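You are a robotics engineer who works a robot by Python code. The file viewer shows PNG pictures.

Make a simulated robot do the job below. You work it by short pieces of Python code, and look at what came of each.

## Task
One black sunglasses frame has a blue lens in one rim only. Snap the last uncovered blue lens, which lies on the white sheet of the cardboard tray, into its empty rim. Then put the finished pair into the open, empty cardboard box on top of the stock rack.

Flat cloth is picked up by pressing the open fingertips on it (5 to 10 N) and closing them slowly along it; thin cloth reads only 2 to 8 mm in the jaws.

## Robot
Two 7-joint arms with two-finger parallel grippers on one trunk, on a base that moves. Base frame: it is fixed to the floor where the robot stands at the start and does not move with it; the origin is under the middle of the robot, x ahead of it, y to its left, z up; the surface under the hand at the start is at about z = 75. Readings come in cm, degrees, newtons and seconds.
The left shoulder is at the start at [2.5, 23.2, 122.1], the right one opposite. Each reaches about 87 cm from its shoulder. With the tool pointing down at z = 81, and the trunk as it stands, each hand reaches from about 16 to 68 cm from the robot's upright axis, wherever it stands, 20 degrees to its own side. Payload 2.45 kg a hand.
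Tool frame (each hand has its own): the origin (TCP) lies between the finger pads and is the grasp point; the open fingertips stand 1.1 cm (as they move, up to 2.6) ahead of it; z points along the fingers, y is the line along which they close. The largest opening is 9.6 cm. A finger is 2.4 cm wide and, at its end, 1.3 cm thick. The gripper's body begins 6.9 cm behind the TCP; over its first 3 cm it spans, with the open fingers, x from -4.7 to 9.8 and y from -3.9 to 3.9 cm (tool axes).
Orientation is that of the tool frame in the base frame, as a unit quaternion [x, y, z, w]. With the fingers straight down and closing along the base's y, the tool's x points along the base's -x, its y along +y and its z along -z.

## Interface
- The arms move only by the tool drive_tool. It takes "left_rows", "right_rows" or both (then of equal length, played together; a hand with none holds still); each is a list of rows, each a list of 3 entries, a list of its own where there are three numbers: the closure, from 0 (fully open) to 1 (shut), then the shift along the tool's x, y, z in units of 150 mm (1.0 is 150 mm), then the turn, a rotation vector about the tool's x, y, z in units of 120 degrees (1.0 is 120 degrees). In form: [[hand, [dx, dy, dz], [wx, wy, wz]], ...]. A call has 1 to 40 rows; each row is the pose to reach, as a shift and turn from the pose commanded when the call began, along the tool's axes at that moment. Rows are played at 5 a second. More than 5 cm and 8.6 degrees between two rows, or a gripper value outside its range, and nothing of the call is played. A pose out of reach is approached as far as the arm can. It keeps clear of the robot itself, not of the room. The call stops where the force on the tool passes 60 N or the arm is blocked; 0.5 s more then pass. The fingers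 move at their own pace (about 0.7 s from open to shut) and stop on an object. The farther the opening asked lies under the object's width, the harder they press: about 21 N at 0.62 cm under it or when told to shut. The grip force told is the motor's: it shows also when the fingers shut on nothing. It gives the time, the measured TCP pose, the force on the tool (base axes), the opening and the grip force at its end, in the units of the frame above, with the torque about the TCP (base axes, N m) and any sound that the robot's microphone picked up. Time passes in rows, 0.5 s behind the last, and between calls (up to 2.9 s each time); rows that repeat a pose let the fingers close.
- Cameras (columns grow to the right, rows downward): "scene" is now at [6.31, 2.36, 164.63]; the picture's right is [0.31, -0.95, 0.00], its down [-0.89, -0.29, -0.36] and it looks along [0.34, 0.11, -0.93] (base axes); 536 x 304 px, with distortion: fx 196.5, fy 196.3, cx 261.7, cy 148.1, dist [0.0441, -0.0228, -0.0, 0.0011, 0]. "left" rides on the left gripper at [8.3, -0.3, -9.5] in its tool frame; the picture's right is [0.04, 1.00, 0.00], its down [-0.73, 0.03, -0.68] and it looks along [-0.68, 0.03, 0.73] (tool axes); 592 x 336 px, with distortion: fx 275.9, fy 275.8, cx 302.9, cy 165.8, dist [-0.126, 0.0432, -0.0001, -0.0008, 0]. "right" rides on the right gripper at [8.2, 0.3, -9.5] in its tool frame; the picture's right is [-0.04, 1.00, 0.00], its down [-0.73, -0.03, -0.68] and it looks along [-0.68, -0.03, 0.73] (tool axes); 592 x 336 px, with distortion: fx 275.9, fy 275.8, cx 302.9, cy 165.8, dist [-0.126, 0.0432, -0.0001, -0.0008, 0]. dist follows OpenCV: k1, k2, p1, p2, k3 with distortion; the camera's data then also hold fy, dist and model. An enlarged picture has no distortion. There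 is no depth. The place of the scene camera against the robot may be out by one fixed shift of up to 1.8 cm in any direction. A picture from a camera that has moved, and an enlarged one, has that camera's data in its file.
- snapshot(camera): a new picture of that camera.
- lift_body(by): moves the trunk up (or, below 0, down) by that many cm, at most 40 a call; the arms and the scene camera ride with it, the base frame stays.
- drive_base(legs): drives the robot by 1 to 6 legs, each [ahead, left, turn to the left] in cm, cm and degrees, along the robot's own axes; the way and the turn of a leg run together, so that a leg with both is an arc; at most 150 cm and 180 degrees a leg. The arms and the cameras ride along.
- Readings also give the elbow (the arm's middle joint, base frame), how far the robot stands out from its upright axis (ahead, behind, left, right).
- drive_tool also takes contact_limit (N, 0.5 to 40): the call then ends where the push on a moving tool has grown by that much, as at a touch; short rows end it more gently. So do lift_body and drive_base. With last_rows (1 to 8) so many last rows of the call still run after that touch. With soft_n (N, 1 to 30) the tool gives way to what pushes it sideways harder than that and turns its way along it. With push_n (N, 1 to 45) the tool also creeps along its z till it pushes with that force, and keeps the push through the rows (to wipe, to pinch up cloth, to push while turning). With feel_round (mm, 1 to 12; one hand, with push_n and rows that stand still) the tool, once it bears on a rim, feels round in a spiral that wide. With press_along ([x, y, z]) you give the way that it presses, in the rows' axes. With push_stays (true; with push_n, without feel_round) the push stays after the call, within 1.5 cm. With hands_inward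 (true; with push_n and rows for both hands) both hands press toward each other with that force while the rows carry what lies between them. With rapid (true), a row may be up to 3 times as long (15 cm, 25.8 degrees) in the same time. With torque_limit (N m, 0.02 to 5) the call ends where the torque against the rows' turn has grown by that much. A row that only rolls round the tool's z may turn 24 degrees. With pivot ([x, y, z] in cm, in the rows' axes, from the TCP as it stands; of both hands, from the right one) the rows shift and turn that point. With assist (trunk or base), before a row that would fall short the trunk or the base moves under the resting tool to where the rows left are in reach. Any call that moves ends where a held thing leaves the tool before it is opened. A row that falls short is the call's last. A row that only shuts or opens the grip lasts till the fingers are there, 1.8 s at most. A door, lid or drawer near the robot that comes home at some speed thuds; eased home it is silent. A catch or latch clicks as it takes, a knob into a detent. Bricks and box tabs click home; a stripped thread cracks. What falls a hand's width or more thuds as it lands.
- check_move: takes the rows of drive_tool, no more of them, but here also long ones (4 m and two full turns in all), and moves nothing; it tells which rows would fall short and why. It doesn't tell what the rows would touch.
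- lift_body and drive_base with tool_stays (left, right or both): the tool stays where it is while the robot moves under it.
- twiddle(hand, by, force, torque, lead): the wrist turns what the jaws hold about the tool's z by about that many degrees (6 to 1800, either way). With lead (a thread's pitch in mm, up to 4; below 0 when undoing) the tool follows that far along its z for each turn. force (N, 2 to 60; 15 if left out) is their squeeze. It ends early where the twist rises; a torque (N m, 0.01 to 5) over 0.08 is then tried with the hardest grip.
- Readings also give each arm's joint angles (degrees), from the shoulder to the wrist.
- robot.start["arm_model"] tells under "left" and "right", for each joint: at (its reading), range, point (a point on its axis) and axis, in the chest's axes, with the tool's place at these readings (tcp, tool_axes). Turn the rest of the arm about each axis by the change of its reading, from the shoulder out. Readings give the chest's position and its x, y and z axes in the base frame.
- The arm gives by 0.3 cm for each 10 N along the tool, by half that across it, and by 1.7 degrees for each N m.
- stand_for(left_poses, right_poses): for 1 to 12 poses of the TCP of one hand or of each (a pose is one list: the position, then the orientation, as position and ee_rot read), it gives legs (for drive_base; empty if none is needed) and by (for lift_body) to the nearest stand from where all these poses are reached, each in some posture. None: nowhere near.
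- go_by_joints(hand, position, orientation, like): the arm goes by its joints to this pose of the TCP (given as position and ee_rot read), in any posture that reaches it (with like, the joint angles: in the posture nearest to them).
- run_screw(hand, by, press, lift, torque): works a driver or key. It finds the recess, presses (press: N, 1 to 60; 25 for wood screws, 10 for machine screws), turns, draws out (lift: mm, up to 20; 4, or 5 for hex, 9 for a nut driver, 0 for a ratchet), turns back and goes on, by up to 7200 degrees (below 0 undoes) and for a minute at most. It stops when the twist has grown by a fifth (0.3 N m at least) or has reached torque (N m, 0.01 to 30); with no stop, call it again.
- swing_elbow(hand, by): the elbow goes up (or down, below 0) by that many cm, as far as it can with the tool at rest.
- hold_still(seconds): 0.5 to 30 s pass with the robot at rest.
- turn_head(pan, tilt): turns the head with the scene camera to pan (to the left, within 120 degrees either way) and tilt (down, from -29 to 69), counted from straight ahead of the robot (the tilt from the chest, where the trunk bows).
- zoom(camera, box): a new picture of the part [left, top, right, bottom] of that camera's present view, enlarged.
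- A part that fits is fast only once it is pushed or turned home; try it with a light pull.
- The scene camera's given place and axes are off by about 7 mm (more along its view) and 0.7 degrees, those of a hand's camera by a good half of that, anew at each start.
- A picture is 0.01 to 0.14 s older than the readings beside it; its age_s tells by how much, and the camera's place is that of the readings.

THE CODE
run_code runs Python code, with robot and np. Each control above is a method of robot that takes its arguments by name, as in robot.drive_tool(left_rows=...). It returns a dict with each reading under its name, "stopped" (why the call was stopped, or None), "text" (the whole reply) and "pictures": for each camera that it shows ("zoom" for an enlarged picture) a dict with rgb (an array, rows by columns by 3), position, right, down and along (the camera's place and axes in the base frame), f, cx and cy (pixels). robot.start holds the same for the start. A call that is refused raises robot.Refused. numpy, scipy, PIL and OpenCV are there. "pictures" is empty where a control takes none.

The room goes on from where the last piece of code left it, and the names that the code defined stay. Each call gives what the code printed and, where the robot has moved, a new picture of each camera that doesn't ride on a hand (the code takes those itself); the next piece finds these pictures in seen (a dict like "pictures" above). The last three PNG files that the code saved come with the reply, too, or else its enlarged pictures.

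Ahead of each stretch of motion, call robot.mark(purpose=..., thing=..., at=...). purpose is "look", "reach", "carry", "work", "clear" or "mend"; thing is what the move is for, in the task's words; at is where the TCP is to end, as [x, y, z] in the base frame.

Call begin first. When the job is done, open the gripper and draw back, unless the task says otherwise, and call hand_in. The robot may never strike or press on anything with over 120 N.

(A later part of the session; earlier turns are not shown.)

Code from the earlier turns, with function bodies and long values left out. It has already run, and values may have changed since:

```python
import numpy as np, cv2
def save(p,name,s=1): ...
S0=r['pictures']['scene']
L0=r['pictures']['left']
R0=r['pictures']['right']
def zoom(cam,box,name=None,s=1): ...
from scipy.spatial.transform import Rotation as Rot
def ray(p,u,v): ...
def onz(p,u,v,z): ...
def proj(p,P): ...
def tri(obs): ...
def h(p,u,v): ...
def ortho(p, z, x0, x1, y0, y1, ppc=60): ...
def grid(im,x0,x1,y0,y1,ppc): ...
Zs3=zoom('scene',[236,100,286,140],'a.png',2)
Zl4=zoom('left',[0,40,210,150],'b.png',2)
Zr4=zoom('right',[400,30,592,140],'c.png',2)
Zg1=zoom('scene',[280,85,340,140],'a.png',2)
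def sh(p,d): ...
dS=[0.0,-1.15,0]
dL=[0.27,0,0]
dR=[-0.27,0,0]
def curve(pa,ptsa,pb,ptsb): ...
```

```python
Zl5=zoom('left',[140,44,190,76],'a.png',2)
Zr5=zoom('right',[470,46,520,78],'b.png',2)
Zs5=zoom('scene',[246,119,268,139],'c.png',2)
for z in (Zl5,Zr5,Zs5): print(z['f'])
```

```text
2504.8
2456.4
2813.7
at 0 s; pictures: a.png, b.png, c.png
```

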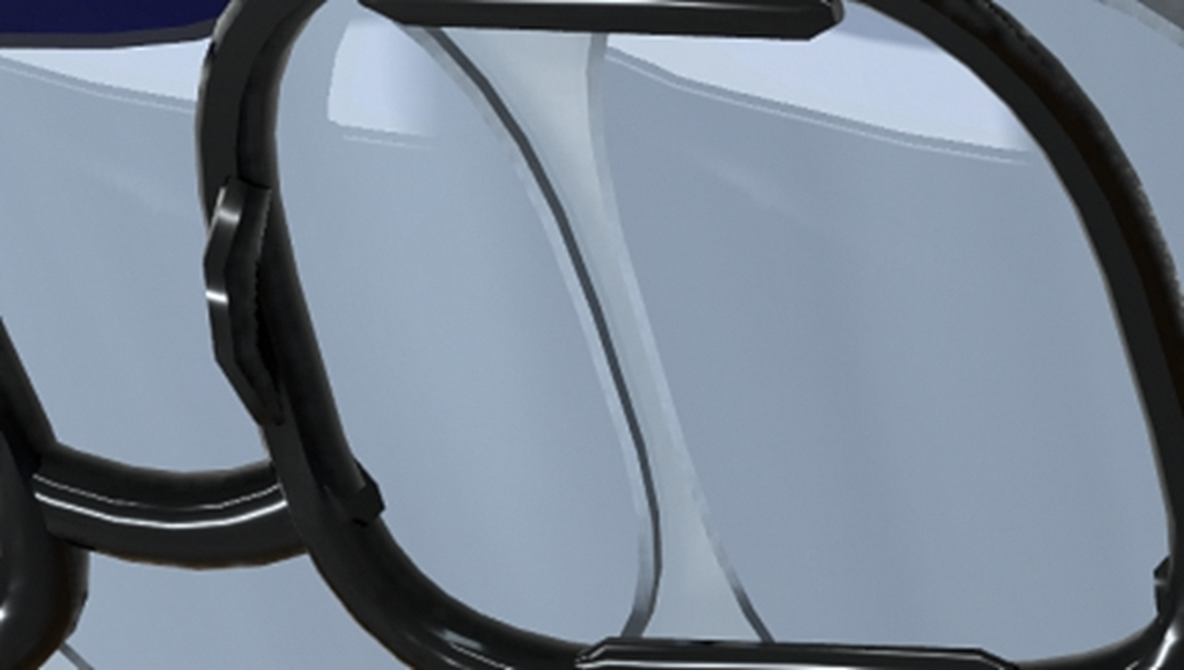

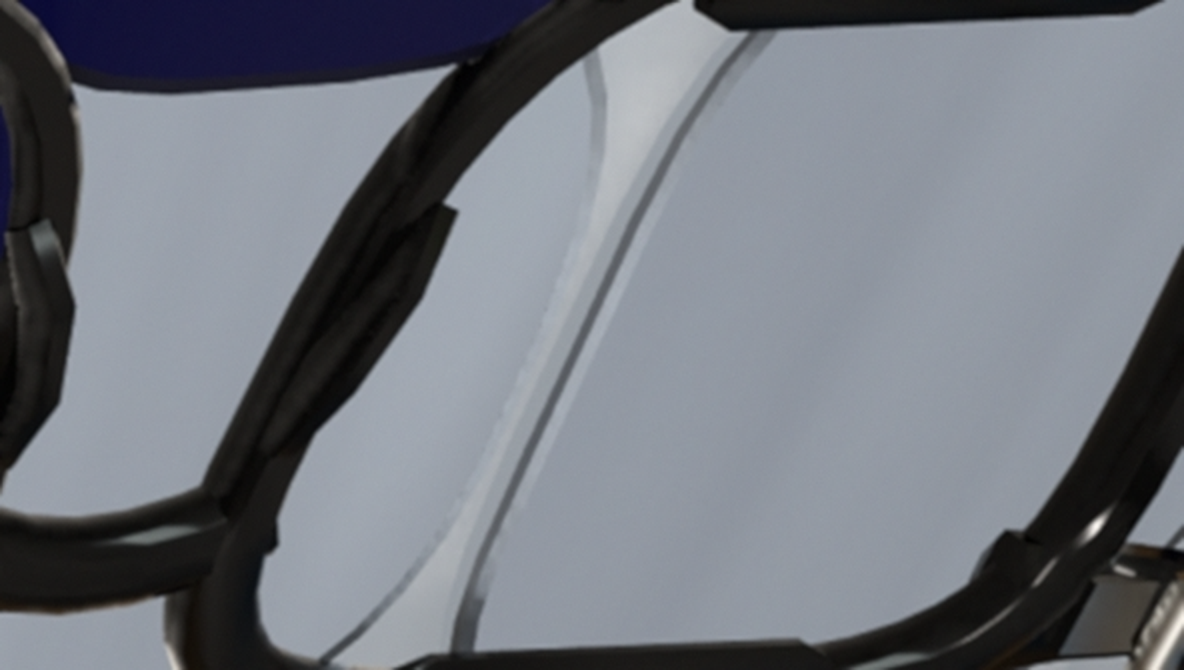

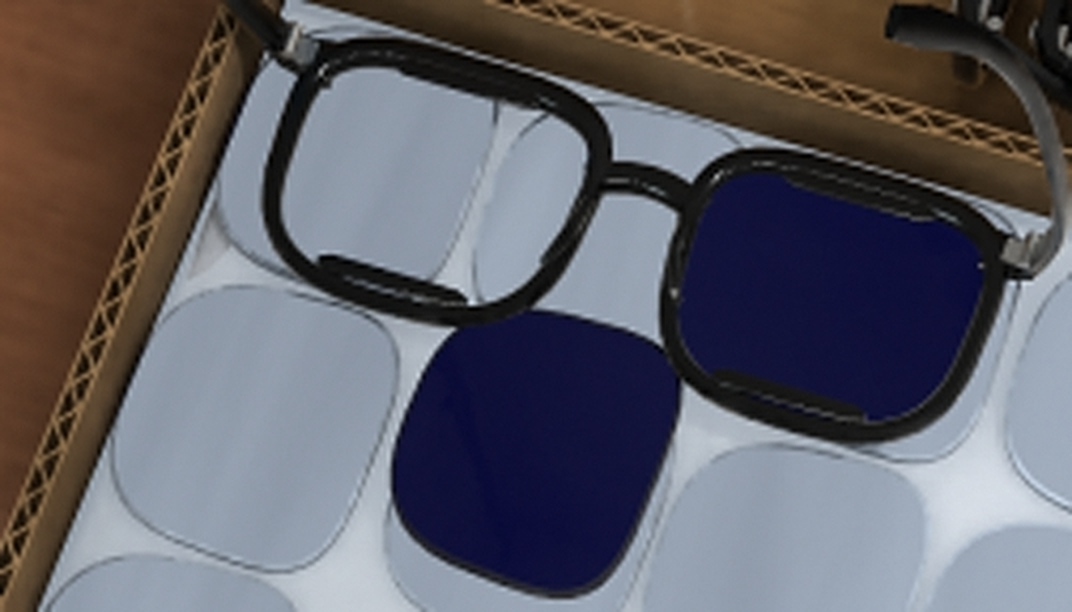

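```python
def zoom_at(cam,base,P,half):
    uv=proj(base,P)[0]
    W,H=base['rgb'].shape[1],base['rgb'].shape[0]
    hx,hy=half,half*H/W
    box=[max(0,uv[0]-hx),max(0,uv[1]-hy),min(W,uv[0]+hx),min(H,uv[1]+hy)]
    return zoom(cam,[int(round(b)) for b in box])
Zl6=zoom_at('left',L0,[45.3,16.5,77.2],56); Zr6=zoom_at('right',R0,[45.8,16.5,77.2],56)
save(Zl6,'a.png',2); save(Zr6,'b.png',2)
B=(41.5,49,12.5,20.5)
a=grid(ortho(sh(Zl6,dL),77.2,*B,100),*B,100); b=grid(ortho(sh(Zr6,dR),77.2,*B,100),*B,100)
g=lambda im:(255*(im/255.)**0.55).astype(np.uint8)
save(g(np.hstack([a,b])),'c.png')
```

```text
at 0 s; pictures: a.png, b.png, c.png
```

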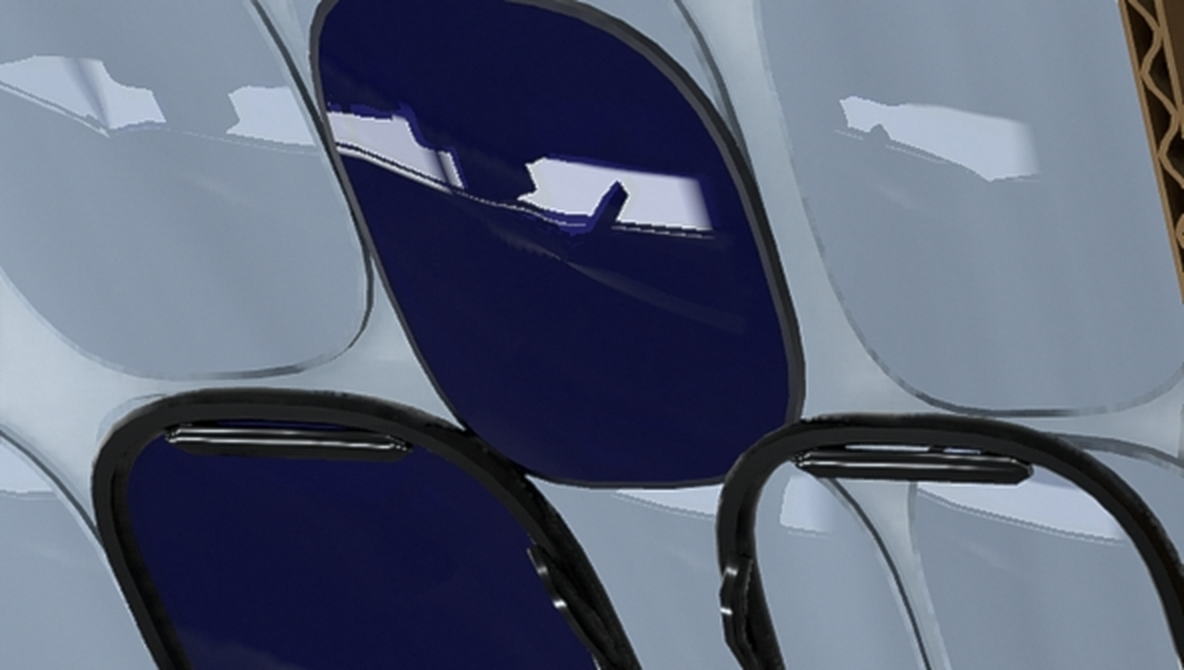

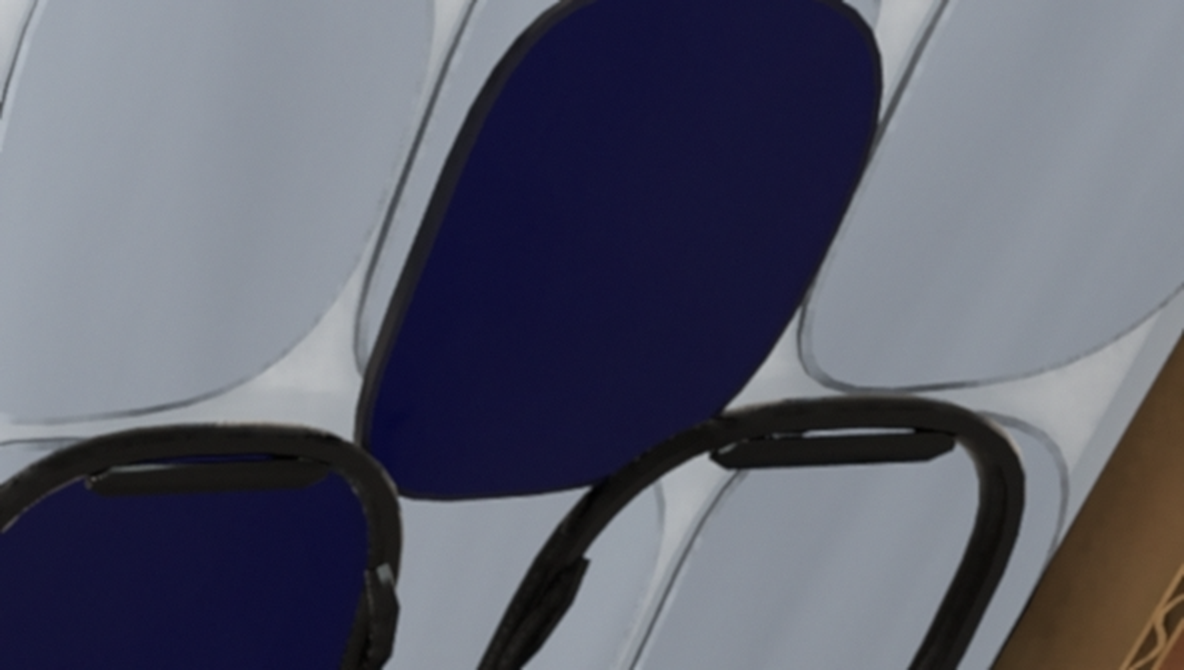

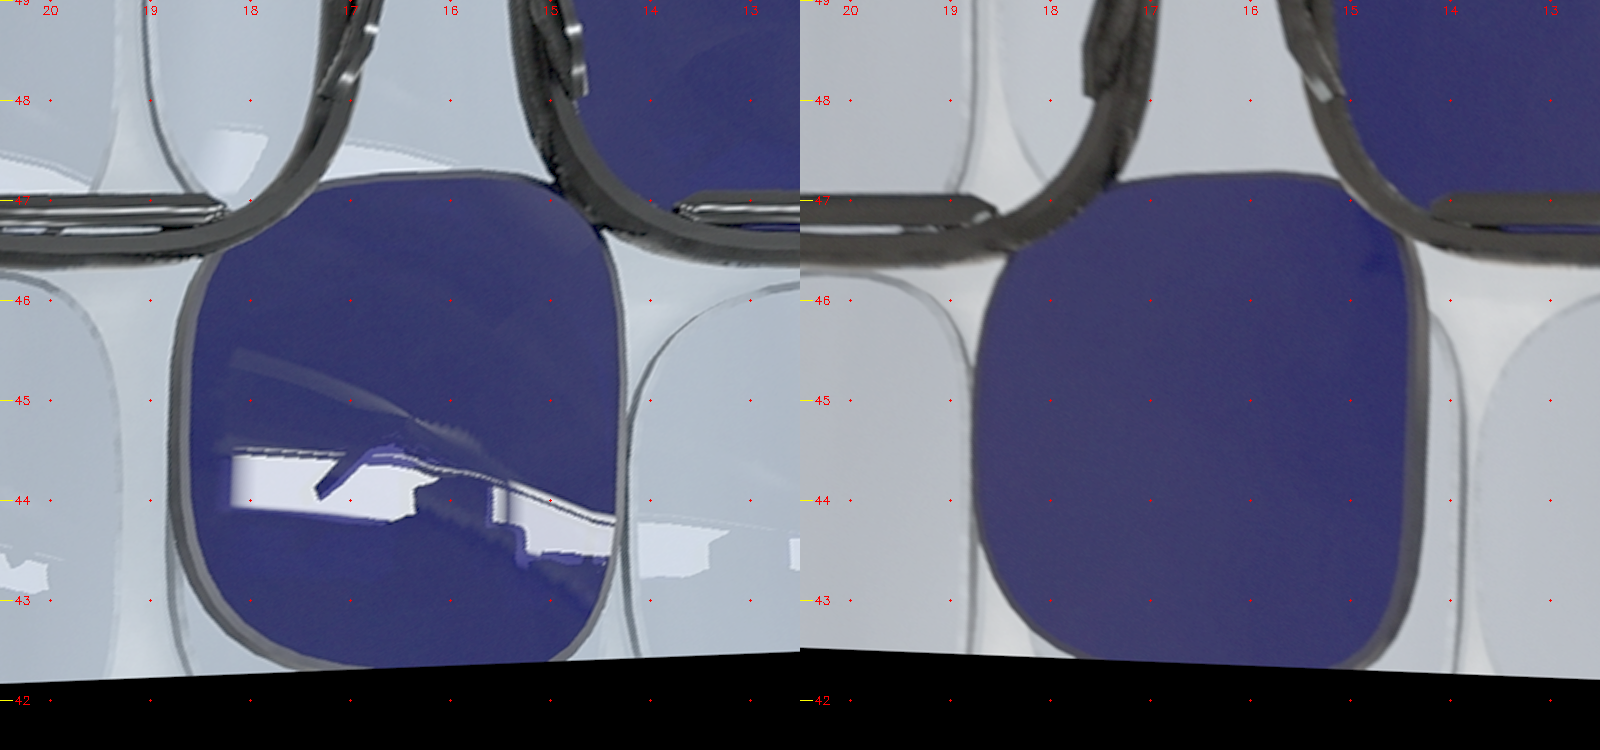

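```python
Zl7=zoom_at('left',L0,[48.8,12.4,77.2],36)
Zf=zoom('left',[90,100,230,240]); 
Zb=zoom('scene',[130,60,250,170])
robot.mark(purpose='look',thing='stock rack',at=robot.start['right_position'])
r=robot.turn_head(pan=-100,tilt=25)
print(r['text'])
S1=r['pictures'].get('scene') or robot.snapshot(camera='scene')['pictures']['scene']
save(g(Zl7['rgb']),'a.png',2); save(Zf,'b.png',2); save(S1,'c.png',3)
```

```text
t: 2.4
left_position: [44.61, 34.9, 98.6]
left_ee_rot: [0.0, 1.0, -0.001, -0.001]
left_wrist_force: [-0.2, -1.0, 0.0]
left_torque: [-0.02, 0.0, -0.02]
left_finger_gap: 9.65
left_grasp_force: 0.0
left_joint angles: [43.1, 53.7, -30.1, 109.0, 69.0, -113.7, 36.4]
left_elbow: [18.63, 50.2, 107.66]
right_position: [45.2, -3.34, 97.54]
right_ee_rot: [-0.001, 1.0, -0.001, 0.0]
right_wrist_force: [-0.4, -0.3, -0.7]
right_torque: [0.01, 0.01, 0.0]
right_finger_gap: 9.6
right_grasp_force: 0.0
right_joint angles: [107.3, 18.4, -115.9, 100.9, -78.1, 67.4, -103.3]
right_elbow: [35.11, -31.31, 130.08]
trunk travel left (down, up): [-38.8, 17.8]
robot x, y, heading: [0.26, -0.06, 0.1]
stands out: [49.9, 27.6, 58.4, 38.2]
chest position: [0.93, 0.22, 122.06]
chest axes: [[0.9996, 0.0, -0.0267], [0.0, 1.0, -0.0018], [0.0267, 0.0018, 0.9996]]
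head pan, tilt: [-100.0, 25.0]
at 2 s; pictures: scene, a.png, b.png, c.png
```

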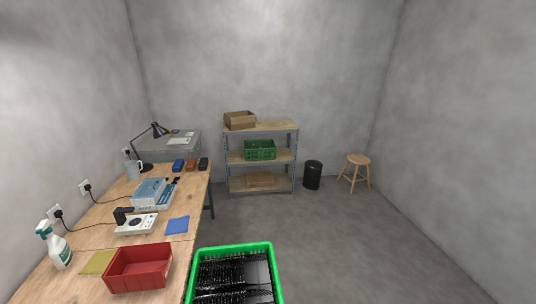

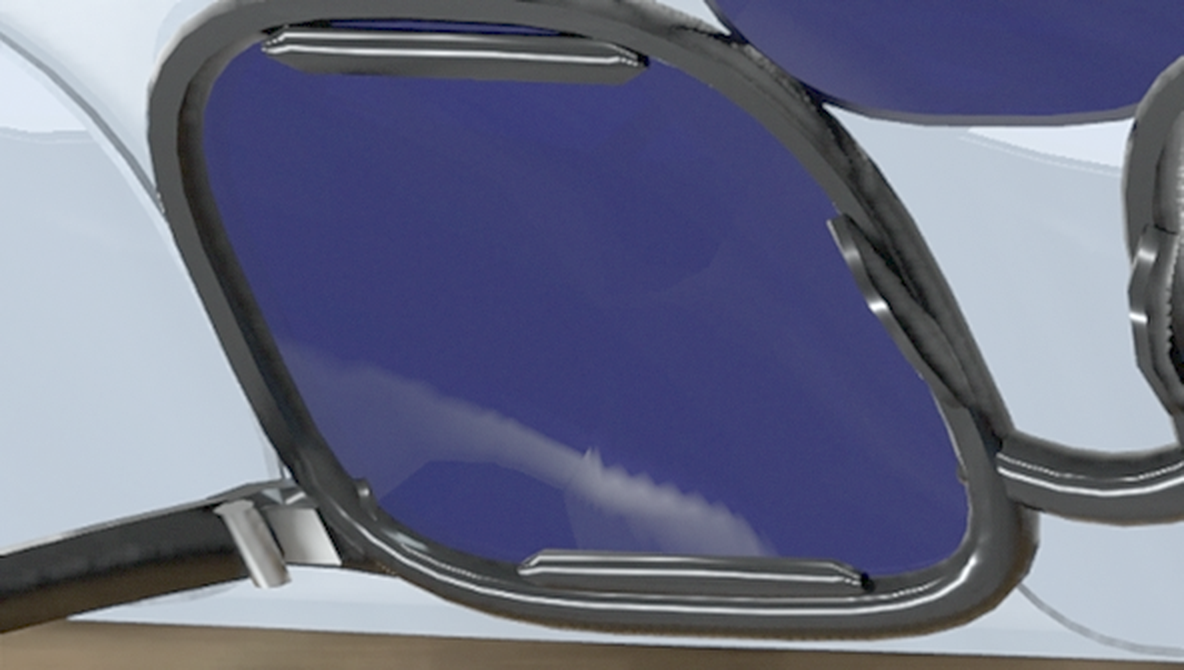

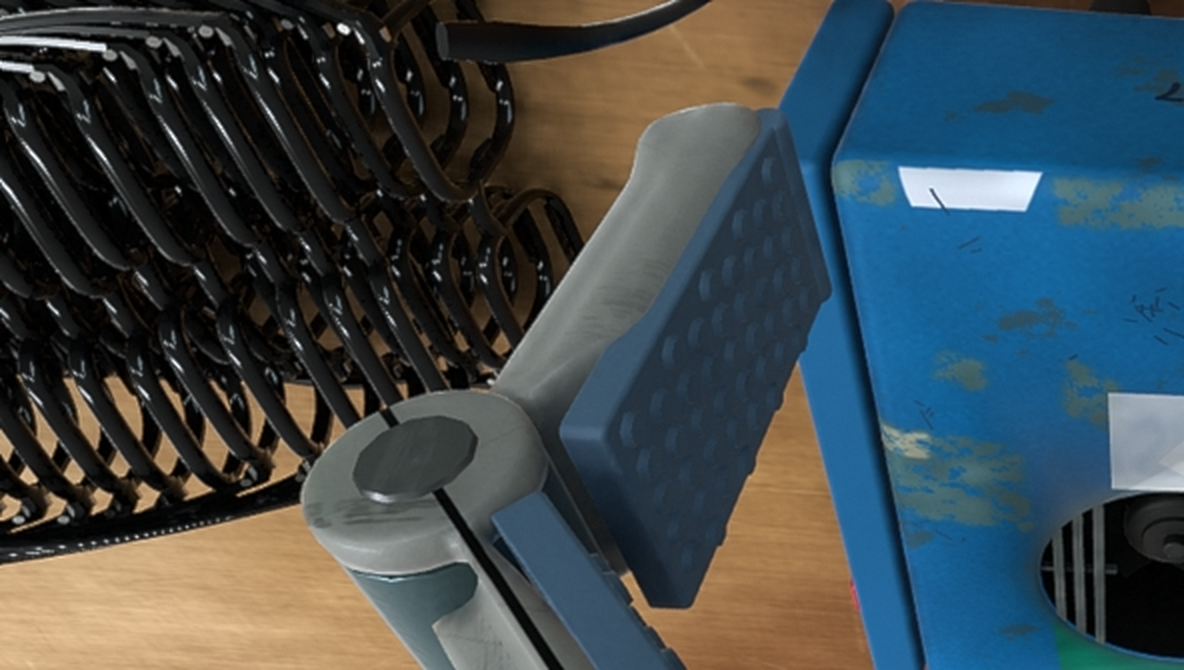

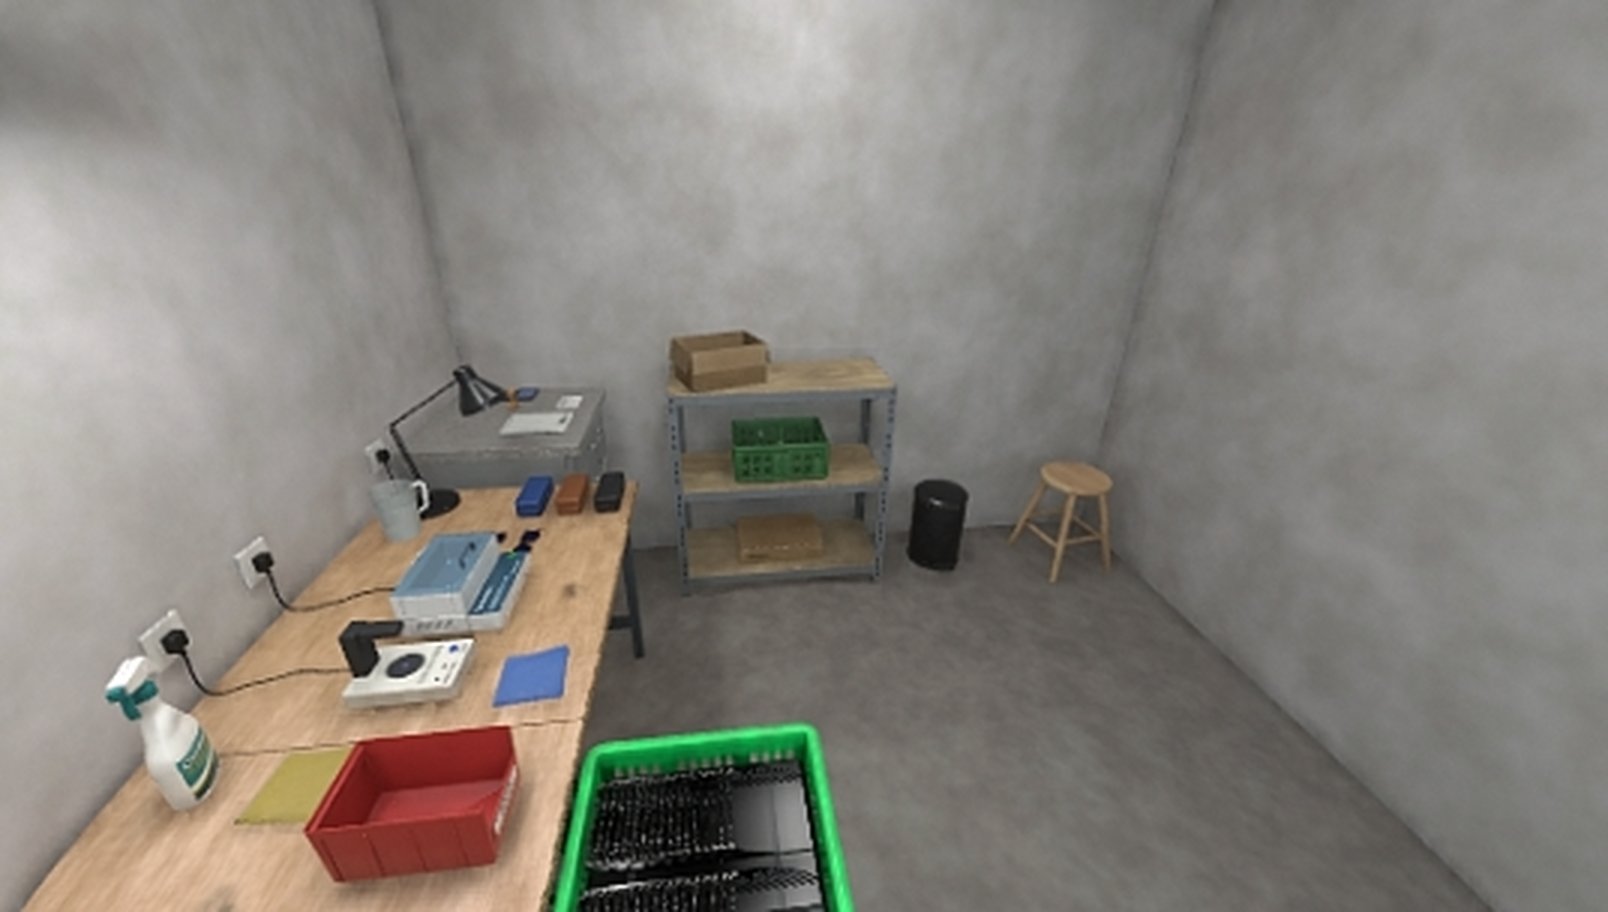

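```python
def t3(u,v): return ((u+.5)/3-.5,(v+.5)/3-.5)
print(S1['position'])
for n,uv in dict(rackFL=(687,594),rackFR=(877,582),wallfloor=(650,548),corner=(1093,520),backwall=(1400,822),backwall2=(1200,630),bin=(935,570),stool=(1053,581),tableleg=(640,657)).items():
    print(n,onz(S1,*t3(*uv),0))
for n,uv in dict(tablecorner=(636,482),tableedge=(583,720)).items():
    print(n,onz(S1,*t3(*uv),75))
yr=onz(S1,*t3(687,594),0)[1]
def ony(p,u,v,y):
    o,d=ray(p,u,v); return o+d*(y-o[1])/d[1]
for n,uv in dict(topL=(668,395),topR=(896,385)).items(): print(n,ony(S1,*t3(*uv),yr))
print('crate',tri([(S1,*t3(815,728)),(S0,*t3(1490,800))]),tri([(S1,*t3(590,745)),(S0,*t3(1490,803))]))
Zbox=zoom('scene',[205,100,275,140],'a.png',2)
save(Zb,'b.png',2)
```

```text
[ -1.9  -11.1  171.97]
rackFL [   4.22 -228.11    0.  ]
rackFR [ -82.44 -221.87    0.  ]
wallfloor [  21.69 -267.32    0.  ]
corner [-214.47 -254.33    0.  ]
backwall [-197.36  -90.58    0.  ]
backwall2 [-203.29 -170.64    0.  ]
bin [-112.46 -226.06    0.  ]
stool [-162.7 -209.5    0. ]
tableleg [  23.03 -193.25    0.  ]
tablecorner [  17.4 -196.5   75. ]
tableedge [ 22.18 -99.12  75.  ]
topL [   5.18 -228.11   94.73]
topR [ -85.94 -228.11   93.58]
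crate (array([  2.57,  -1.57, 171.54]), [8.45, 8.45]) (array([  22.43, -103.07,   62.91]), [0.52, 0.52])
at 2 s; pictures: a.png, b.png
```

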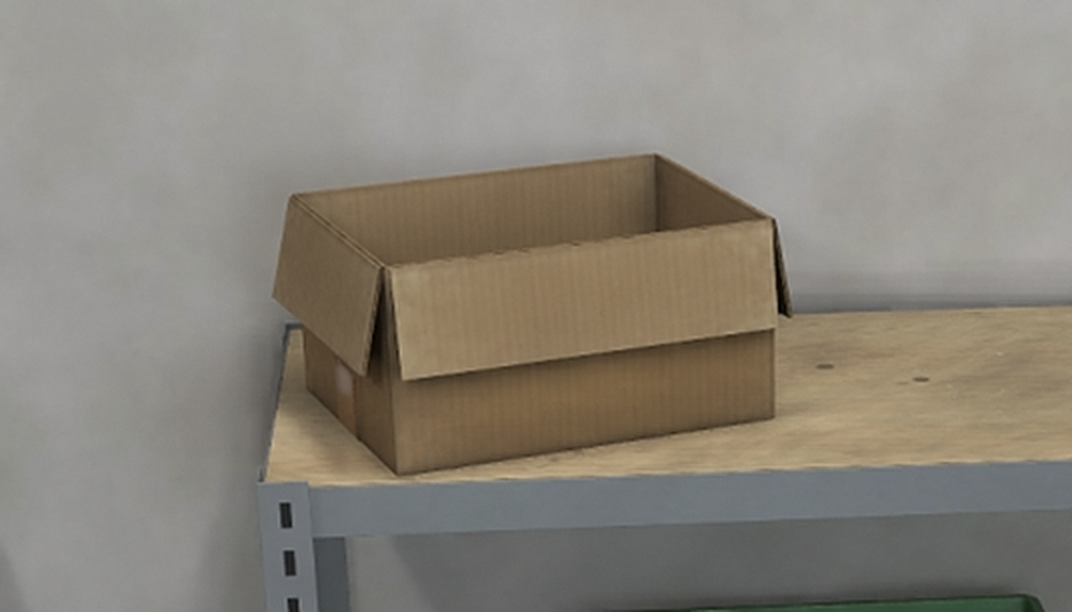

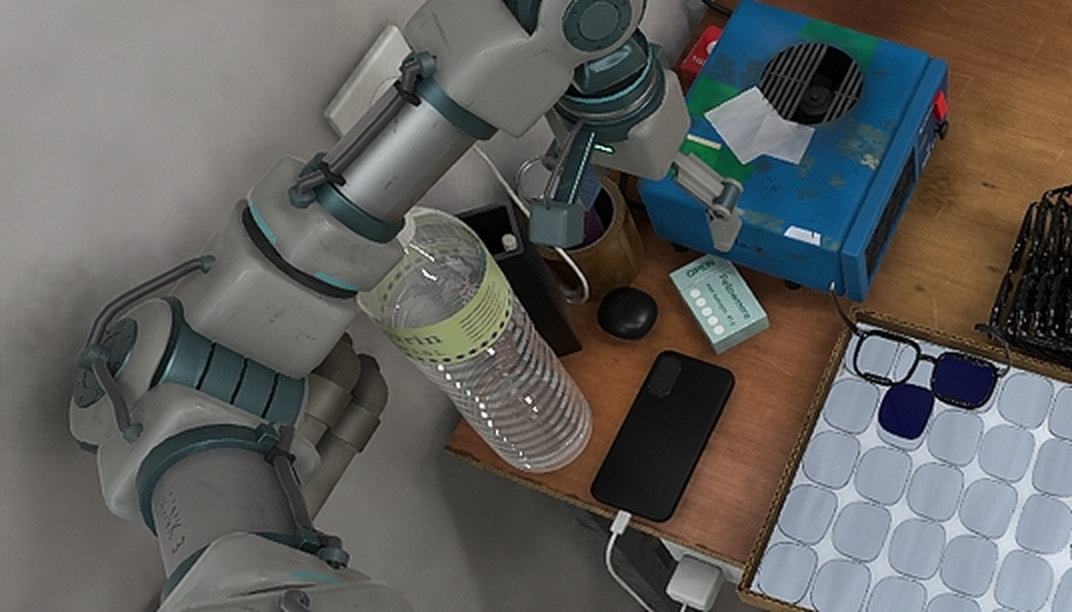

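```python
def hh(u,v): return ((u+.5)/2-.5,(v+.5)/2-.5)
ZbS=sh(Zb,dS)
for uv in [(545,425),(592,410),(500,455),(555,470)]: print('bottle base',onz(ZbS,*hh(*uv),75.5))
for z in (95,100,105,108): print(z,'top',onz(ZbS,*hh(400,228),z),'shoulder',onz(ZbS,*hh(430,265),z))
for uv in [(400,474),(774,417),(305,390)]: print('box',onz(Zbox,*hh(*uv),95))
for uv in [(1060,650),(990,660),(1490,803)]: print('crate',onz(S0,*t3(*uv),63))
for uv in [(525,420),(712,107),(1600,830)]: print('table',onz(sh(S0,dS),*t3(*uv),75))
for uv in [(745,348),(980,415),(943,583),(683,497)]: print('tray',onz(sh(S0,dS),*t3(*uv),78.3))
print('heater top corner',tri([h(sh(Zs3,dS),345,105),h(sh(Zr4,dR),1045,612)]))
AM=robot.start['arm_model']
def fk(side,q,chest=None):
    m=AM[side]; R=np.eye(3); t=np.zeros(3); P=[];A=[]
    for i in range(7):
        p=np.array(m['point'][i]); a=np.array(m['axis'][i]); a=a/np.linalg.norm(a)
        P.append(R@p+t); A.append(R@a)
        Ri=Rot.from_rotvec(a*np.radians(q[i]-m['at'][i])).as_matrix()
        t=t+R@(p-Ri@p); R=R@Ri
    T=R@np.array(m['tcp'])+t; RT=R@np.array(m['tool_axes']).T
    cp,cR=chest or CH
    return cR@T+cp, cR@RT, np.array(P)@cR.T+cp, np.array(A)@cR.T
def chest_of(r): return (np.array(r['chest position']),np.array(r['chest axes']).T)
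CH=chest_of(r); last=r
for s in ('left','right'):
    T,RT,P,A=fk(s,r[s+'_joint angles']); print(T,r[s+'_position']); print(P)
c=robot.check_move(right_rows=[[0.4,[0.1,1.3,0.2],[0,0,0]]]); print(c)
```

```text
bottle base [33.91 46.53 75.5 ]
bottle base [36.56 43.18 75.5 ]
bottle base [30.04 49.03 75.5 ]
bottle base [30.26 43.83 75.5 ]
95 top [39.15 53.86 95.  ] shoulder [36.96 50.23 95.  ]
100 top [ 36.79  50.08 100.  ] shoulder [ 34.76  46.71 100.  ]
105 top [ 34.43  46.3  105.  ] shoulder [ 32.56  43.19 105.  ]
108 top [ 33.02  44.03 108.  ] shoulder [ 31.24  41.08 108.  ]
box [  -4.76 -227.07   95.  ]
box [ -34.31 -235.54   95.  ]
box [   2.1  -248.44   95.  ]
crate [ 23.6  -38.43  63.  ]
crate [ 18.52 -28.12  63.  ]
crate [  21.95 -102.56   63.  ]
table [29.78 54.12 75.  ]
table [105.08  49.81  75.  ]
table [  20.73 -107.87   75.  ]
tray [52.21 23.53 78.3 ]
tray [ 52.37 -16.15  78.3 ]
tray [ 24.75 -16.41  78.3 ]
tray [24.92 23.75 78.3 ]
heater top corner (array([52.06, 22.67, 86.82]), [0.05, 0.05])
[44.17 34.79 98.97] [44.61, 34.9, 98.6]
[[  2.45  16.13 122.14]
 [  2.45  23.23 122.14]
 [  6.51  31.53 117.6 ]
 [ 18.78  49.99 107.83]
 [ 28.28  46.51 110.93]
 [ 44.13  34.81 119.63]
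 [ 44.14  34.8  114.13]]
[44.7  -3.51 97.8 ] [45.2, -3.34, 97.54]
[[  2.45 -16.15 122.14]
 [  2.45 -23.25 122.13]
 [ 11.84 -26.5  124.83]
 [ 34.95 -31.49 130.07]
 [ 40.07 -22.83 126.75]
 [ 44.67  -3.49 118.46]
 [ 44.68  -3.5  112.96]]
{'stopped': None, 'text': 'every row is in reach', 'every row is in reach': '', 'pictures': {}}
at 2 s; pictures: scene
```

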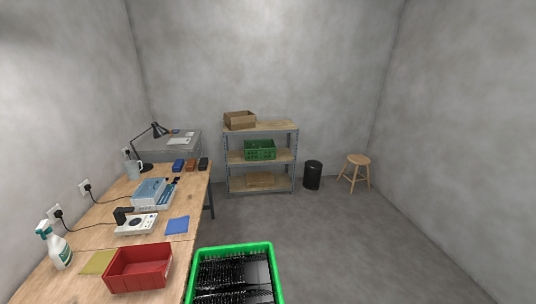

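```python
from scipy.spatial.transform import Slerp
def Rxz(x,z):
    z=np.array(z,float); z/=np.linalg.norm(z); x=np.array(x,float); x=x-z*(x@z); x/=np.linalg.norm(x)
    return np.stack([x,np.cross(z,x),z],1)
def rv(ax,deg): 
    ax=np.array(ax,float); return Rot.from_rotvec(ax/np.linalg.norm(ax)*np.radians(deg)).as_matrix()
def ang(Ra,Rb): return np.degrees(Rot.from_matrix(Ra.T@Rb).magnitude())
def ikstep(side,q,p,R,chest=None):
    rng=np.array(AM[side]['range']); q=np.array(q,float)
    for it in range(12):
        T,RT,P,A=fk(side,q,chest)
        e=np.r_[(p-T)/30,Rot.from_matrix(R@RT.T).as_rotvec()]
        if np.linalg.norm(e)<1e-3: break
        J=np.vstack([np.cross(A,T-P).T/30,A.T])
        m=np.minimum(q-rng[:,0],rng[:,1]-q)
        dq=J.T@np.linalg.solve(J@J.T+1e-4*np.eye(6),e)
        gq=np.radians(np.clip(20-m,0,20))*np.sign(rng.mean(1)-q)*0.3
        dq+=(np.eye(7)-np.linalg.pinv(J)@J)@gq*(it<2)
        q=np.clip(q+np.degrees(dq),rng[:,0],rng[:,1])
    return q,np.linalg.norm(e)
def segd(a,b,c,d):
    s=np.linspace(0,1,15)[:,None]; return np.min(np.linalg.norm((a+s*(b-a))[:,None]-(c+s*(d-c))[None],axis=2))
BOT=(np.array([33,46,75.]),np.array([33,46,103.]))
def sim(side,q,poses,chest=None,verbose=False):
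    q=np.array(q,float); p0,R0_,_,_=fk(side,q,chest); trav=0; worst=0; mb=99; mm=999; ymax=-99
    rng=np.array(AM[side]['range'])
    for p1,R1 in poses:
        n=int(max(np.linalg.norm(p1-p0)/3,ang(R0_,R1)/7,1))+1
        sl=Slerp([0,1],Rot.from_matrix([R0_,R1]))
        for s in np.linspace(0,1,n+1)[1:]:
            q2,e=ikstep(side,q,p0+(p1-p0)*s,sl(s).as_matrix(),chest); trav+=np.linalg.norm(q2-q); q=q2; worst=max(worst,e)
            P=fk(side,q,chest)[2]; mb=min(mb,segd(P[3],P[5],*BOT)); mm=min(mm,np.min(np.minimum(q-rng[:,0],rng[:,1]-q))); ymax=max(ymax,P[3][1])
        if verbose: print(side,q.round(0),'elbow',P[3].round(0),'wrist',P[5].round(0),round(e,3))
        p0,R0_=p1,R1
    return round(trav),round(worst,3),round(mb,1),round(mm),round(ymax),q.round(0)
RD=Rxz([-1,0,0],[0,0,-1])
s35,c35=np.sin(np.radians(35)),np.cos(np.radians(35))
RBp=Rxz([c35,0,s35],[s35,0,-c35])
RAh=rv([0,1,0],-11.5)@Rxz([0,.866,.5],[0,.5,-.866])
def hand_poses(c,t,n):
    o=np.cross(t,n); RA=Rxz(o,-n); RB=Rxz(c35*t-s35*n,s35*t+c35*n)
    return (c-RA[:,2]*2.3,RA),(c-RB[:,2]*2.2,RB)
qL=last['left_joint angles']; qR=last['right_joint angles']
for phi in range(0,360,45):
  for lean in (0,17,35):
    t0=rv([0,1,0],phi)@np.array([0,0,-1.]); n0=np.array([0,-1.,0])
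    a=np.radians(lean); n=np.cos(a)*n0-np.sin(a)*t0; t=np.cos(a)*t0+np.sin(a)*n0
    PA,PB=hand_poses(np.array([40,3,105.]),t,n)
    ra=sim('right',qR,[(np.array([44.7,16.5,79.3]),RD),PA,(np.array([49,7.5,86.]),RAh)])
    rb=sim('left',qL,[PB,(np.array([45,14,80.]),RBp)])
    print(phi,lean,t0.round(1),'A',ra,'B',rb)
```

```text
0 0 [ 0.  0. -1.] A (467, np.float64(0.103), np.float64(31.8), 0, -10, array([ 108.,   -5., -147.,   90.,    3.,    2.,  -87.])) B (215, np.float64(0.0), np.float64(9.4), 6, 51, array([  44.,   41.,  -81.,  115.,   14.,  -76., -101.]))
0 17 [ 0.  0. -1.] A (410, np.float64(0.079), np.float64(31.8), 0, -10, array([ 107.,   -4., -147.,   90.,  -15.,    2.,  -69.])) B (247, np.float64(0.0), np.float64(10.5), 7, 52, array([  39.,   40.,  -74.,  115.,   13.,  -77., -105.]))
0 35 [ 0.  0. -1.] A (315, np.float64(0.001), np.float64(31.8), 4, -10, array([  80.,   18., -106.,   90., -106.,   39.,  -15.])) B (290, np.float64(0.0), np.float64(11.1), 8, 53, array([  34.,   38.,  -68.,  115.,   11.,  -78., -110.]))
45 0 [-0.7  0.  -0.7] A (377, np.float64(0.065), np.float64(31.8), 0, -10, array([ 107.,   -4., -147.,   90.,  -25.,    2.,  -60.])) B (241, np.float64(0.001), np.float64(8.2), 5, 50, array([ 54.,  41., -93., 115.,  17., -74., -93.]))
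45 17 [-0.7  0.  -0.7] A (344, np.float64(0.001), np.float64(31.8), 2, -10, array([ 105.,   -1., -145.,   90.,  -67.,    5.,  -21.])) B (256, np.float64(0.0), np.float64(8.9), 6, 51, array([ 46.,  41., -83., 115.,  15., -75., -99.]))
45 35 [-0.7  0.  -0.7] A (312, np.float64(0.001), np.float64(31.8), 4, -10, array([  98.,    7., -133.,   90.,  -90.,   17.,   -9.])) B (283, np.float64(0.0), np.float64(9.8), 7, 51, array([  39.,   40.,  -74.,  115.,   13.,  -77., -105.]))
90 0 [-1.  0. -0.] A (339, np.float64(0.007), np.float64(31.8), 0, -10, array([ 106.,   -2., -147.,   90.,  -52.,    3.,  -34.])) B (313, np.float64(0.009), np.float64(6.9), 0, 50, array([  73.,   38., -115.,  115.,   21.,  -69.,  -77.]))
90 17 [-1.  0. -0.] A (329, np.float64(0.0), np.float64(31.8), 3, -10, array([ 105.,    0., -144.,   90.,  -73.,    6.,  -16.])) B (370, np.float64(0.001), np.float64(7.2), 0, 50, array([ -4., -23.,   0., 115., -18., -72., 170.]))
90 35 [-1.  0. -0.] A (326, np.float64(0.0), np.float64(31.8), 4, -10, array([ 102.,    3., -140.,   90.,  -82.,   10.,  -10.])) B (319, np.float64(0.001), np.float64(8.6), 0, 50, array([ -4., -23.,   0., 115., -18., -72., 170.]))
135 0 [-0.7  0.   0.7] A (345, np.float64(0.0), np.float64(31.8), 3, -10, array([ 105.,    0., -144.,   90.,  -73.,    6.,  -16.])) B (409, np.float64(0.495), np.float64(5.7), 0, 50, array([ 10.,  22., -37., 116., 164.,  82.,  42.]))
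135 17 [-0.7  0.   0.7] A (356, np.float64(0.0), np.float64(31.8), 4, -10, array([ 103.,    2., -141.,   90.,  -80.,    9.,  -11.])) B (433, np.float64(0.545), np.float64(6.1), 0, 51, array([ 20.,  32., -51., 118., 164.,  82.,  57.]))
135 35 [-0.7  0.   0.7] A (377, np.float64(0.001), np.float64(31.8), 4, -10, array([ 101.,    5., -137.,   90.,  -86.,   13.,   -9.])) B (322, np.float64(0.001), np.float64(7.5), 0, 50, array([ -4., -22.,  -1., 115., -18., -73., 172.]))
180 0 [-0.  0.  1.] A (393, np.float64(0.0), np.float64(31.8), 4, -10, array([  97.,    9., -131.,   90.,  -92.,   19.,   -9.])) B (430, np.float64(0.627), np.float64(4.6), 0, 51, array([ 42.,  41., -79., 120., 164.,  80.,  79.]))
180 17 [-0.  0.  1.] A (439, np.float64(0.0), np.float64(31.8), 4, -10, array([  98.,    8., -133.,   90.,  -90.,   17.,   -8.])) B (385, np.float64(0.776), np.float64(5.4), 0, 52, array([  92.,   26., -140.,  123.,  164.,   66.,  128.]))
180 35 [-0.  0.  1.] A (581, np.float64(0.176), np.float64(31.8), 0, -7, array([  68.,   19.,  -91.,   90., -113.,   50.,  -21.])) B (398, np.float64(0.027), np.float64(6.8), 0, 51, array([ -4., -21.,  -1., 115., -17., -73., 172.]))
225 0 [0.7 0.  0.7] A (476, np.float64(1.92), np.float64(31.8), 0, -10, array([ 105.,   -4., -144.,   78., -164.,  -22., -172.])) B (431, np.float64(0.783), np.float64(4.0), 0, 51, array([  97.,   20., -147.,  123.,  164.,   63.,  137.]))
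225 17 [0.7 0.  0.7] A (577, np.float64(1.92), np.float64(31.8), 0, -10, array([ 105.,   -4., -144.,   78., -164.,  -22., -172.])) B (409, np.float64(0.787), np.float64(5.2), 0, 52, array([  97.,   20., -147.,  123.,  164.,   63.,  137.]))
225 35 [0.7 0.  0.7] A (648, np.float64(2.374), np.float64(31.8), 0, -8, array([ 105.,   -4., -144.,   78., -164.,  -22., -172.])) B (418, np.float64(0.795), np.float64(6.8), 0, 52, array([  98.,   20., -147.,  123.,  164.,   63.,  138.]))
270 0 [1. 0. 0.] A (519, np.float64(0.001), np.float64(31.8), 1, -10, array([  29.,   -3.,  -32.,   90., -149.,   88.,  -54.])) B (309, np.float64(0.185), np.float64(11.6), 0, 53, array([  81.,   34., -125.,  115.,   22.,  -66.,  -69.]))
270 17 [1. 0. 0.] A (520, np.float64(0.075), np.float64(31.8), 0, -10, array([  28.,   -5.,  -30.,   90., -151.,   89.,  -55.])) B (356, np.float64(0.069), np.float64(11.6), 0, 55, array([  91.,   25., -140.,  115.,   23.,  -60.,  -55.]))
270 35 [1. 0. 0.] A (614, np.float64(0.421), np.float64(31.8), 0, -10, array([  34.,    3.,  -41.,   90., -141.,   83.,  -47.])) B (410, np.float64(0.039), np.float64(10.6), 0, 56, array([  93.,   23., -143.,  115.,   23.,  -59.,  -51.]))
315 0 [ 0.7  0.  -0.7] A (461, np.float64(0.001), np.float64(31.8), 4, -10, array([  38.,    7.,  -47.,   90., -137.,   79.,  -42.])) B (225, np.float64(0.0), np.float64(10.2), 2, 52, array([ 49.,  41., -86., 115.,  15., -75., -97.]))
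315 17 [ 0.7  0.  -0.7] A (361, np.float64(0.001), np.float64(31.8), 4, -10, array([  52.,   16.,  -68.,   90., -124.,   65.,  -30.])) B (287, np.float64(0.0), np.float64(10.9), 6, 54, array([  41.,   40.,  -77.,  115.,   14.,  -76., -103.]))
315 35 [ 0.7  0.  -0.7] A (334, np.float64(0.0), np.float64(31.8), 3, -10, array([  60.,   19.,  -80.,   90., -118.,   57.,  -25.])) B (342, np.float64(0.0), np.float64(10.8), 7, 54, array([  33.,   38.,  -67.,  115.,   11.,  -78., -111.]))
at 2 s; pictures: none, as the robot has not moved
```

```python
for yaw in (0,-30,-45):
 for cy in (0,-5):
  for phi,lean in ((0,25),(20,20),(-20,25)):
    t0=rv([0,1,0],phi)@np.array([0,0,-1.]); n0=np.array([0,-1.,0])
    a=np.radians(lean); n=np.cos(a)*n0-np.sin(a)*t0; t=np.cos(a)*t0+np.sin(a)*n0
    PA,PB=hand_poses(np.array([42,cy,103.]),t,n); Y=rv([0,0,1],yaw); c=np.array([42,6,77.5])
    ra=sim('right',qR,[(np.array([44.7,16.5,79.3]),RD),PA,(np.array([49,7.5,86.]),RAh),(c+Y@np.array([0.2,-12.2,8.5]),Y@RAh)])
    rb=sim('left',qL,[PB,(c-Y@RBp[:,2]*2.5,Y@RBp)])
    print(yaw,cy,phi,lean,'A',ra,'B',rb)
PA,PB=hand_poses(np.array([42,-3,103.]),rv([1,0,0],-25)@np.array([0,0,-1.]),rv([1,0,0],-25)@np.array([0,-1.,0]))
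print(PA,PB)
Y=rv([0,0,1],-30)
sim('right',qR,[(np.array([44.7,16.5,79.3]),RD),PA,(np.array([49,7.5,86.]),RAh),(c+Y@np.array([0.2,-12.2,8.5]),Y@RAh)],verbose=True)
sim('left',qL,[PB,(c-Y@RBp[:,2]*2.5,Y@RBp)],verbose=True)
```

```text
0 0 0 25 A (432, np.float64(0.001), np.float64(31.8), 4, -10, array([  85.,   41., -116.,  114., -115.,   33.,  -10.])) B (262, np.float64(0.0), np.float64(11.1), 7, 52, array([ 42.,  29., -85., 115.,   9., -87., -95.]))
0 0 20 20 A (450, np.float64(0.331), np.float64(31.8), 0, -10, array([ 113.,   16., -147.,  115.,  -22.,   -9.,  -78.])) B (246, np.float64(0.0), np.float64(10.1), 7, 51, array([ 45.,  29., -88., 115.,  10., -86., -92.]))
0 0 -20 25 A (477, np.float64(0.165), np.float64(31.8), 0, -10, array([ 110.,   20., -147.,  114.,   11.,   -8., -115.])) B (278, np.float64(0.0), np.float64(11.4), 7, 52, array([ 41.,  29., -84., 115.,   8., -87., -96.]))
0 -5 0 25 A (482, np.float64(0.001), np.float64(31.8), 4, -10, array([  96.,   35., -130.,  114., -117.,   24.,   -1.])) B (256, np.float64(0.0), np.float64(11.0), 7, 51, array([ 46.,  29., -88., 115.,  10., -86., -92.]))
0 -5 20 20 A (468, np.float64(0.331), np.float64(31.8), 0, -10, array([ 113.,   16., -147.,  115.,  -22.,   -9.,  -78.])) B (242, np.float64(0.0), np.float64(10.3), 7, 51, array([ 48.,  29., -91., 115.,  11., -86., -90.]))
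0 -5 -20 25 A (509, np.float64(0.175), np.float64(31.8), 0, -10, array([ 110.,   20., -147.,  114.,    9.,   -8., -113.])) B (269, np.float64(0.0), np.float64(10.7), 7, 51, array([ 45.,  29., -88., 115.,  10., -86., -92.]))
-30 0 0 25 A (490, np.float64(0.001), np.float64(31.8), 4, -10, array([  73.,   39., -110.,  130., -152.,   62.,   46.])) B (275, np.float64(0.0), np.float64(11.1), 7, 52, array([  32.,   38.,  -70.,  118.,   17.,  -66., -134.]))
-30 0 20 20 A (502, np.float64(0.367), np.float64(31.8), 0, -10, array([ 106.,   14., -147.,  130.,   15.,  -46.,  -87.])) B (265, np.float64(0.0), np.float64(10.1), 7, 51, array([  34.,   38.,  -73.,  118.,   17.,  -65., -132.]))
-30 0 -20 25 A (504, np.float64(0.112), np.float64(31.8), 0, -10, array([ 103.,   19., -143.,  130.,   19.,  -47.,  -96.])) B (282, np.float64(0.0), np.float64(11.4), 7, 52, array([  32.,   38.,  -70.,  118.,   17.,  -66., -134.]))
-30 -5 0 25 A (549, np.float64(0.001), np.float64(31.8), 4, -10, array([  82.,   35., -119.,  130., -153.,   58.,   54.])) B (271, np.float64(0.0), np.float64(11.2), 7, 51, array([  35.,   38.,  -74.,  118.,   17.,  -65., -132.]))
-30 -5 20 20 A (520, np.float64(0.367), np.float64(31.8), 0, -10, array([ 106.,   14., -147.,  130.,   15.,  -46.,  -87.])) B (263, np.float64(0.0), np.float64(10.3), 7, 51, array([  37.,   39.,  -76.,  118.,   17.,  -65., -130.]))
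-30 -5 -20 25 A (536, np.float64(0.108), np.float64(31.8), 0, -10, array([ 103.,   19., -143.,  130.,   18.,  -47.,  -95.])) B (277, np.float64(0.0), np.float64(11.3), 7, 51, array([  36.,   39.,  -75.,  118.,   17.,  -65., -131.]))
-45 0 0 25 A (513, np.float64(0.001), np.float64(31.8), 4, -10, array([  69.,   30., -109.,  132., -157.,   79.,   65.])) B (284, np.float64(0.0), np.float64(11.1), 7, 52, array([  29.,   40.,  -64.,  116.,   29.,  -59., -158.]))
-45 0 20 20 A (514, np.float64(0.369), np.float64(31.8), 0, -10, array([ 104.,    5., -143.,  132.,   24.,  -61.,  -72.])) B (277, np.float64(0.0), np.float64(10.1), 7, 51, array([  31.,   40.,  -65.,  116.,   30.,  -58., -156.]))
-45 0 -20 25 A (521, np.float64(0.112), np.float64(31.8), 0, -10, array([  98.,   12., -137.,  132.,   25.,  -65.,  -82.])) B (289, np.float64(0.0), np.float64(11.4), 7, 52, array([  30.,   40.,  -65.,  116.,   30.,  -58., -157.]))
-45 -5 0 25 A (572, np.float64(0.001), np.float64(31.8), 4, -10, array([  78.,   27., -118.,  132., -156.,   76.,   74.])) B (281, np.float64(0.0), np.float64(11.2), 7, 51, array([  32.,   40.,  -67.,  116.,   30.,  -58., -155.]))
-45 -5 20 20 A (532, np.float64(0.369), np.float64(31.8), 0, -10, array([ 104.,    5., -143.,  132.,   24.,  -61.,  -72.])) B (275, np.float64(0.0), np.float64(10.3), 7, 51, array([  33.,   41.,  -68.,  116.,   30.,  -57., -155.]))
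-45 -5 -20 25 A (553, np.float64(0.108), np.float64(31.8), 0, -10, array([  98.,   12., -138.,  132.,   25.,  -64.,  -81.])) B (285, np.float64(0.0), np.float64(11.3), 7, 51, array([  33.,   41.,  -69.,  116.,   30.,  -57., -154.]))
(array([ 42.  ,  -5.08, 103.97]), array([[-1.  ,  0.  , -0.  ],
       [-0.  ,  0.42,  0.91],
       [ 0.  ,  0.91, -0.42]])) (array([ 42.  ,  -0.83, 103.38]), array([[ 0.  ,  1.  ,  0.  ],
       [ 0.17,  0.  , -0.98],
       [-0.98,  0.  , -0.17]]))
right [  79.  -19. -119.   51.  -84.   64. -108.] elbow [ 33. -10. 114.] wrist [ 45.  16. 100.] 0.0
right [  74.   55.  -85.  115.  -52.   36. -149.] elbow [ 24. -50. 116.] wrist [ 42. -24. 113.] 0.0
right [  82.   17. -110.   90. -104.   36.  -14.] elbow [ 36. -30. 116.] wrist [ 45.  -3. 104.] 0.0
right [  73.   39. -109.  130. -152.   62.   45.] elbow [ 29. -42. 112.] wrist [ 28. -12. 104.] 0.0
left [ 27.  26. -30. 111.  99. -60. -52.] elbow [18. 37. 95.] wrist [ 42.  20. 107.] 0.0
left [  34.   38.  -72.  118.   17.  -65. -133.] elbow [19. 42. 98.] wrist [31. 13. 96.] 0.0
at 2 s; pictures: none, as the robot has not moved
```

```python
from scipy.interpolate import PchipInterpolator
from scipy.spatial.transform import RotationSpline
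def pose(side,r=None):
    r=r or last; return np.array(r[side+'_position'],float),Rot.from_quat(r[side+'_ee_rot']).as_matrix()
GR={'left':0.0,'right':0.0}
def cl(w): return float(np.clip(1-w/9.6,0,1))
def path(side,wps,n=None,vs=3.0,ws=6.0,start=None):
    p0,R0_=start or pose(side)
    P=[p0]+[np.array(w[0],float) for w in wps]; Rs=[R0_]+[w[1] for w in wps]
    G=[GR[side]]
    for w in wps: G.append(w[2] if len(w)>2 and w[2] is not None else G[-1])
    d=[max(np.linalg.norm(P[i+1]-P[i])/vs,ang(Rs[i],Rs[i+1])/ws,0.05) for i in range(len(wps))]
    T=np.r_[0,np.cumsum(d)]; need=int(np.ceil(T[-1]*1.15))+1
    if n is None: return need
    u=np.linspace(0,1,401); a=0.2; v=np.minimum(1,np.minimum(u,1-u)/a); s=np.cumsum(v); s=(s-s[0])/(s[-1]-s[0])
    ts=np.interp(np.arange(1,n+1)/n,u,s)*T[-1]
    pp=PchipInterpolator(T,np.array(P))(ts); RR=Slerp(T,Rot.from_matrix(Rs))(np.clip(ts,0,T[-1])).as_matrix(); gg=np.interp(ts,T,G)
    return [(pp[i],RR[i],gg[i]) for i in range(n)]
def torows(side,pts,start=None):
    p0,R0_=start or pose(side)
    return [[float(g_),(R0_.T@(p-p0)/15).tolist(),(np.degrees(Rot.from_matrix(R0_.T@R).as_rotvec())/120).tolist()] for p,R,g_ in pts]
def rep(r,sides=('left','right')):
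    print('t',r.get('t'),'stopped:',r['stopped'],[ (k,r[k]) for k in r if k not in robot.start and k!='pictures'])
    for s in sides:
        print(s,r[s+'_position'],'F',r[s+'_wrist_force'],'T',r[s+'_torque'],'gap',r[s+'_finger_gap'],'grip',r[s+'_grasp_force'],'q',r[s+'_joint angles'],'elb',r[s+'_elbow'])
def move(left=None,right=None,n=None,check=False,hold=0,vs=3.0,ws=6.0,**kw):
    global last,CH
    W={s:w for s,w in (('left',left),('right',right)) if w}
    n=n or max(path(s,w,vs=vs,ws=ws) for s,w in W.items())
    pts={s:path(s,w,n,vs=vs,ws=ws) for s,w in W.items()}
    rows={s+'_rows':torows(s,p+[p[-1]]*hold) for s,p in pts.items()}
    if check: print(n,robot.check_move(**rows)['text']); return pts
    r=robot.drive_tool(**rows,**kw); last=r; CH=chest_of(r)
    for s in W: GR[s]=pts[s][-1][2]
    rep(r,W.keys()); return r
def snap(cam): 
    p=robot.snapshot(camera=cam)['pictures'][cam]
    if cam!='scene': p['tool']=pose(cam)
    return p
robot.mark(purpose='look',thing='blue lens and frame on the tray',at=last['right_position'])
last=robot.turn_head(pan=8,tilt=60)
w=[([40.5,7,96],RD,cl(7.5)),([41.5,16.3,90],RD,cl(6.0)),([43.5,16.5,85],RD,cl(5.8))]
move(right=w,check=True)
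robot.mark(purpose='reach',thing='blue lens',at=[44.7,16.5,79.3])
r=move(right=w)
R1=snap('right'); save(R1,'a.png',2)
L1=snap('left'); save(L1,'b.png',2)
```

```text
12 every row is in reach
t 8.1 stopped: None [("right joints allow a turn about the tool's z of", [280.0, -70.0])]
right [43.38, 16.39, 85.13] F [1.0, 0.1, -1.3] T [0.04, 0.01, 0.01] gap 5.97 grip 0.0 q [88.9, -14.8, -117.4, 66.4, -81.1, 64.1, -99.9] elb [34.62, -11.95, 119.1]
at 8 s; pictures: scene, a.png, b.png
```

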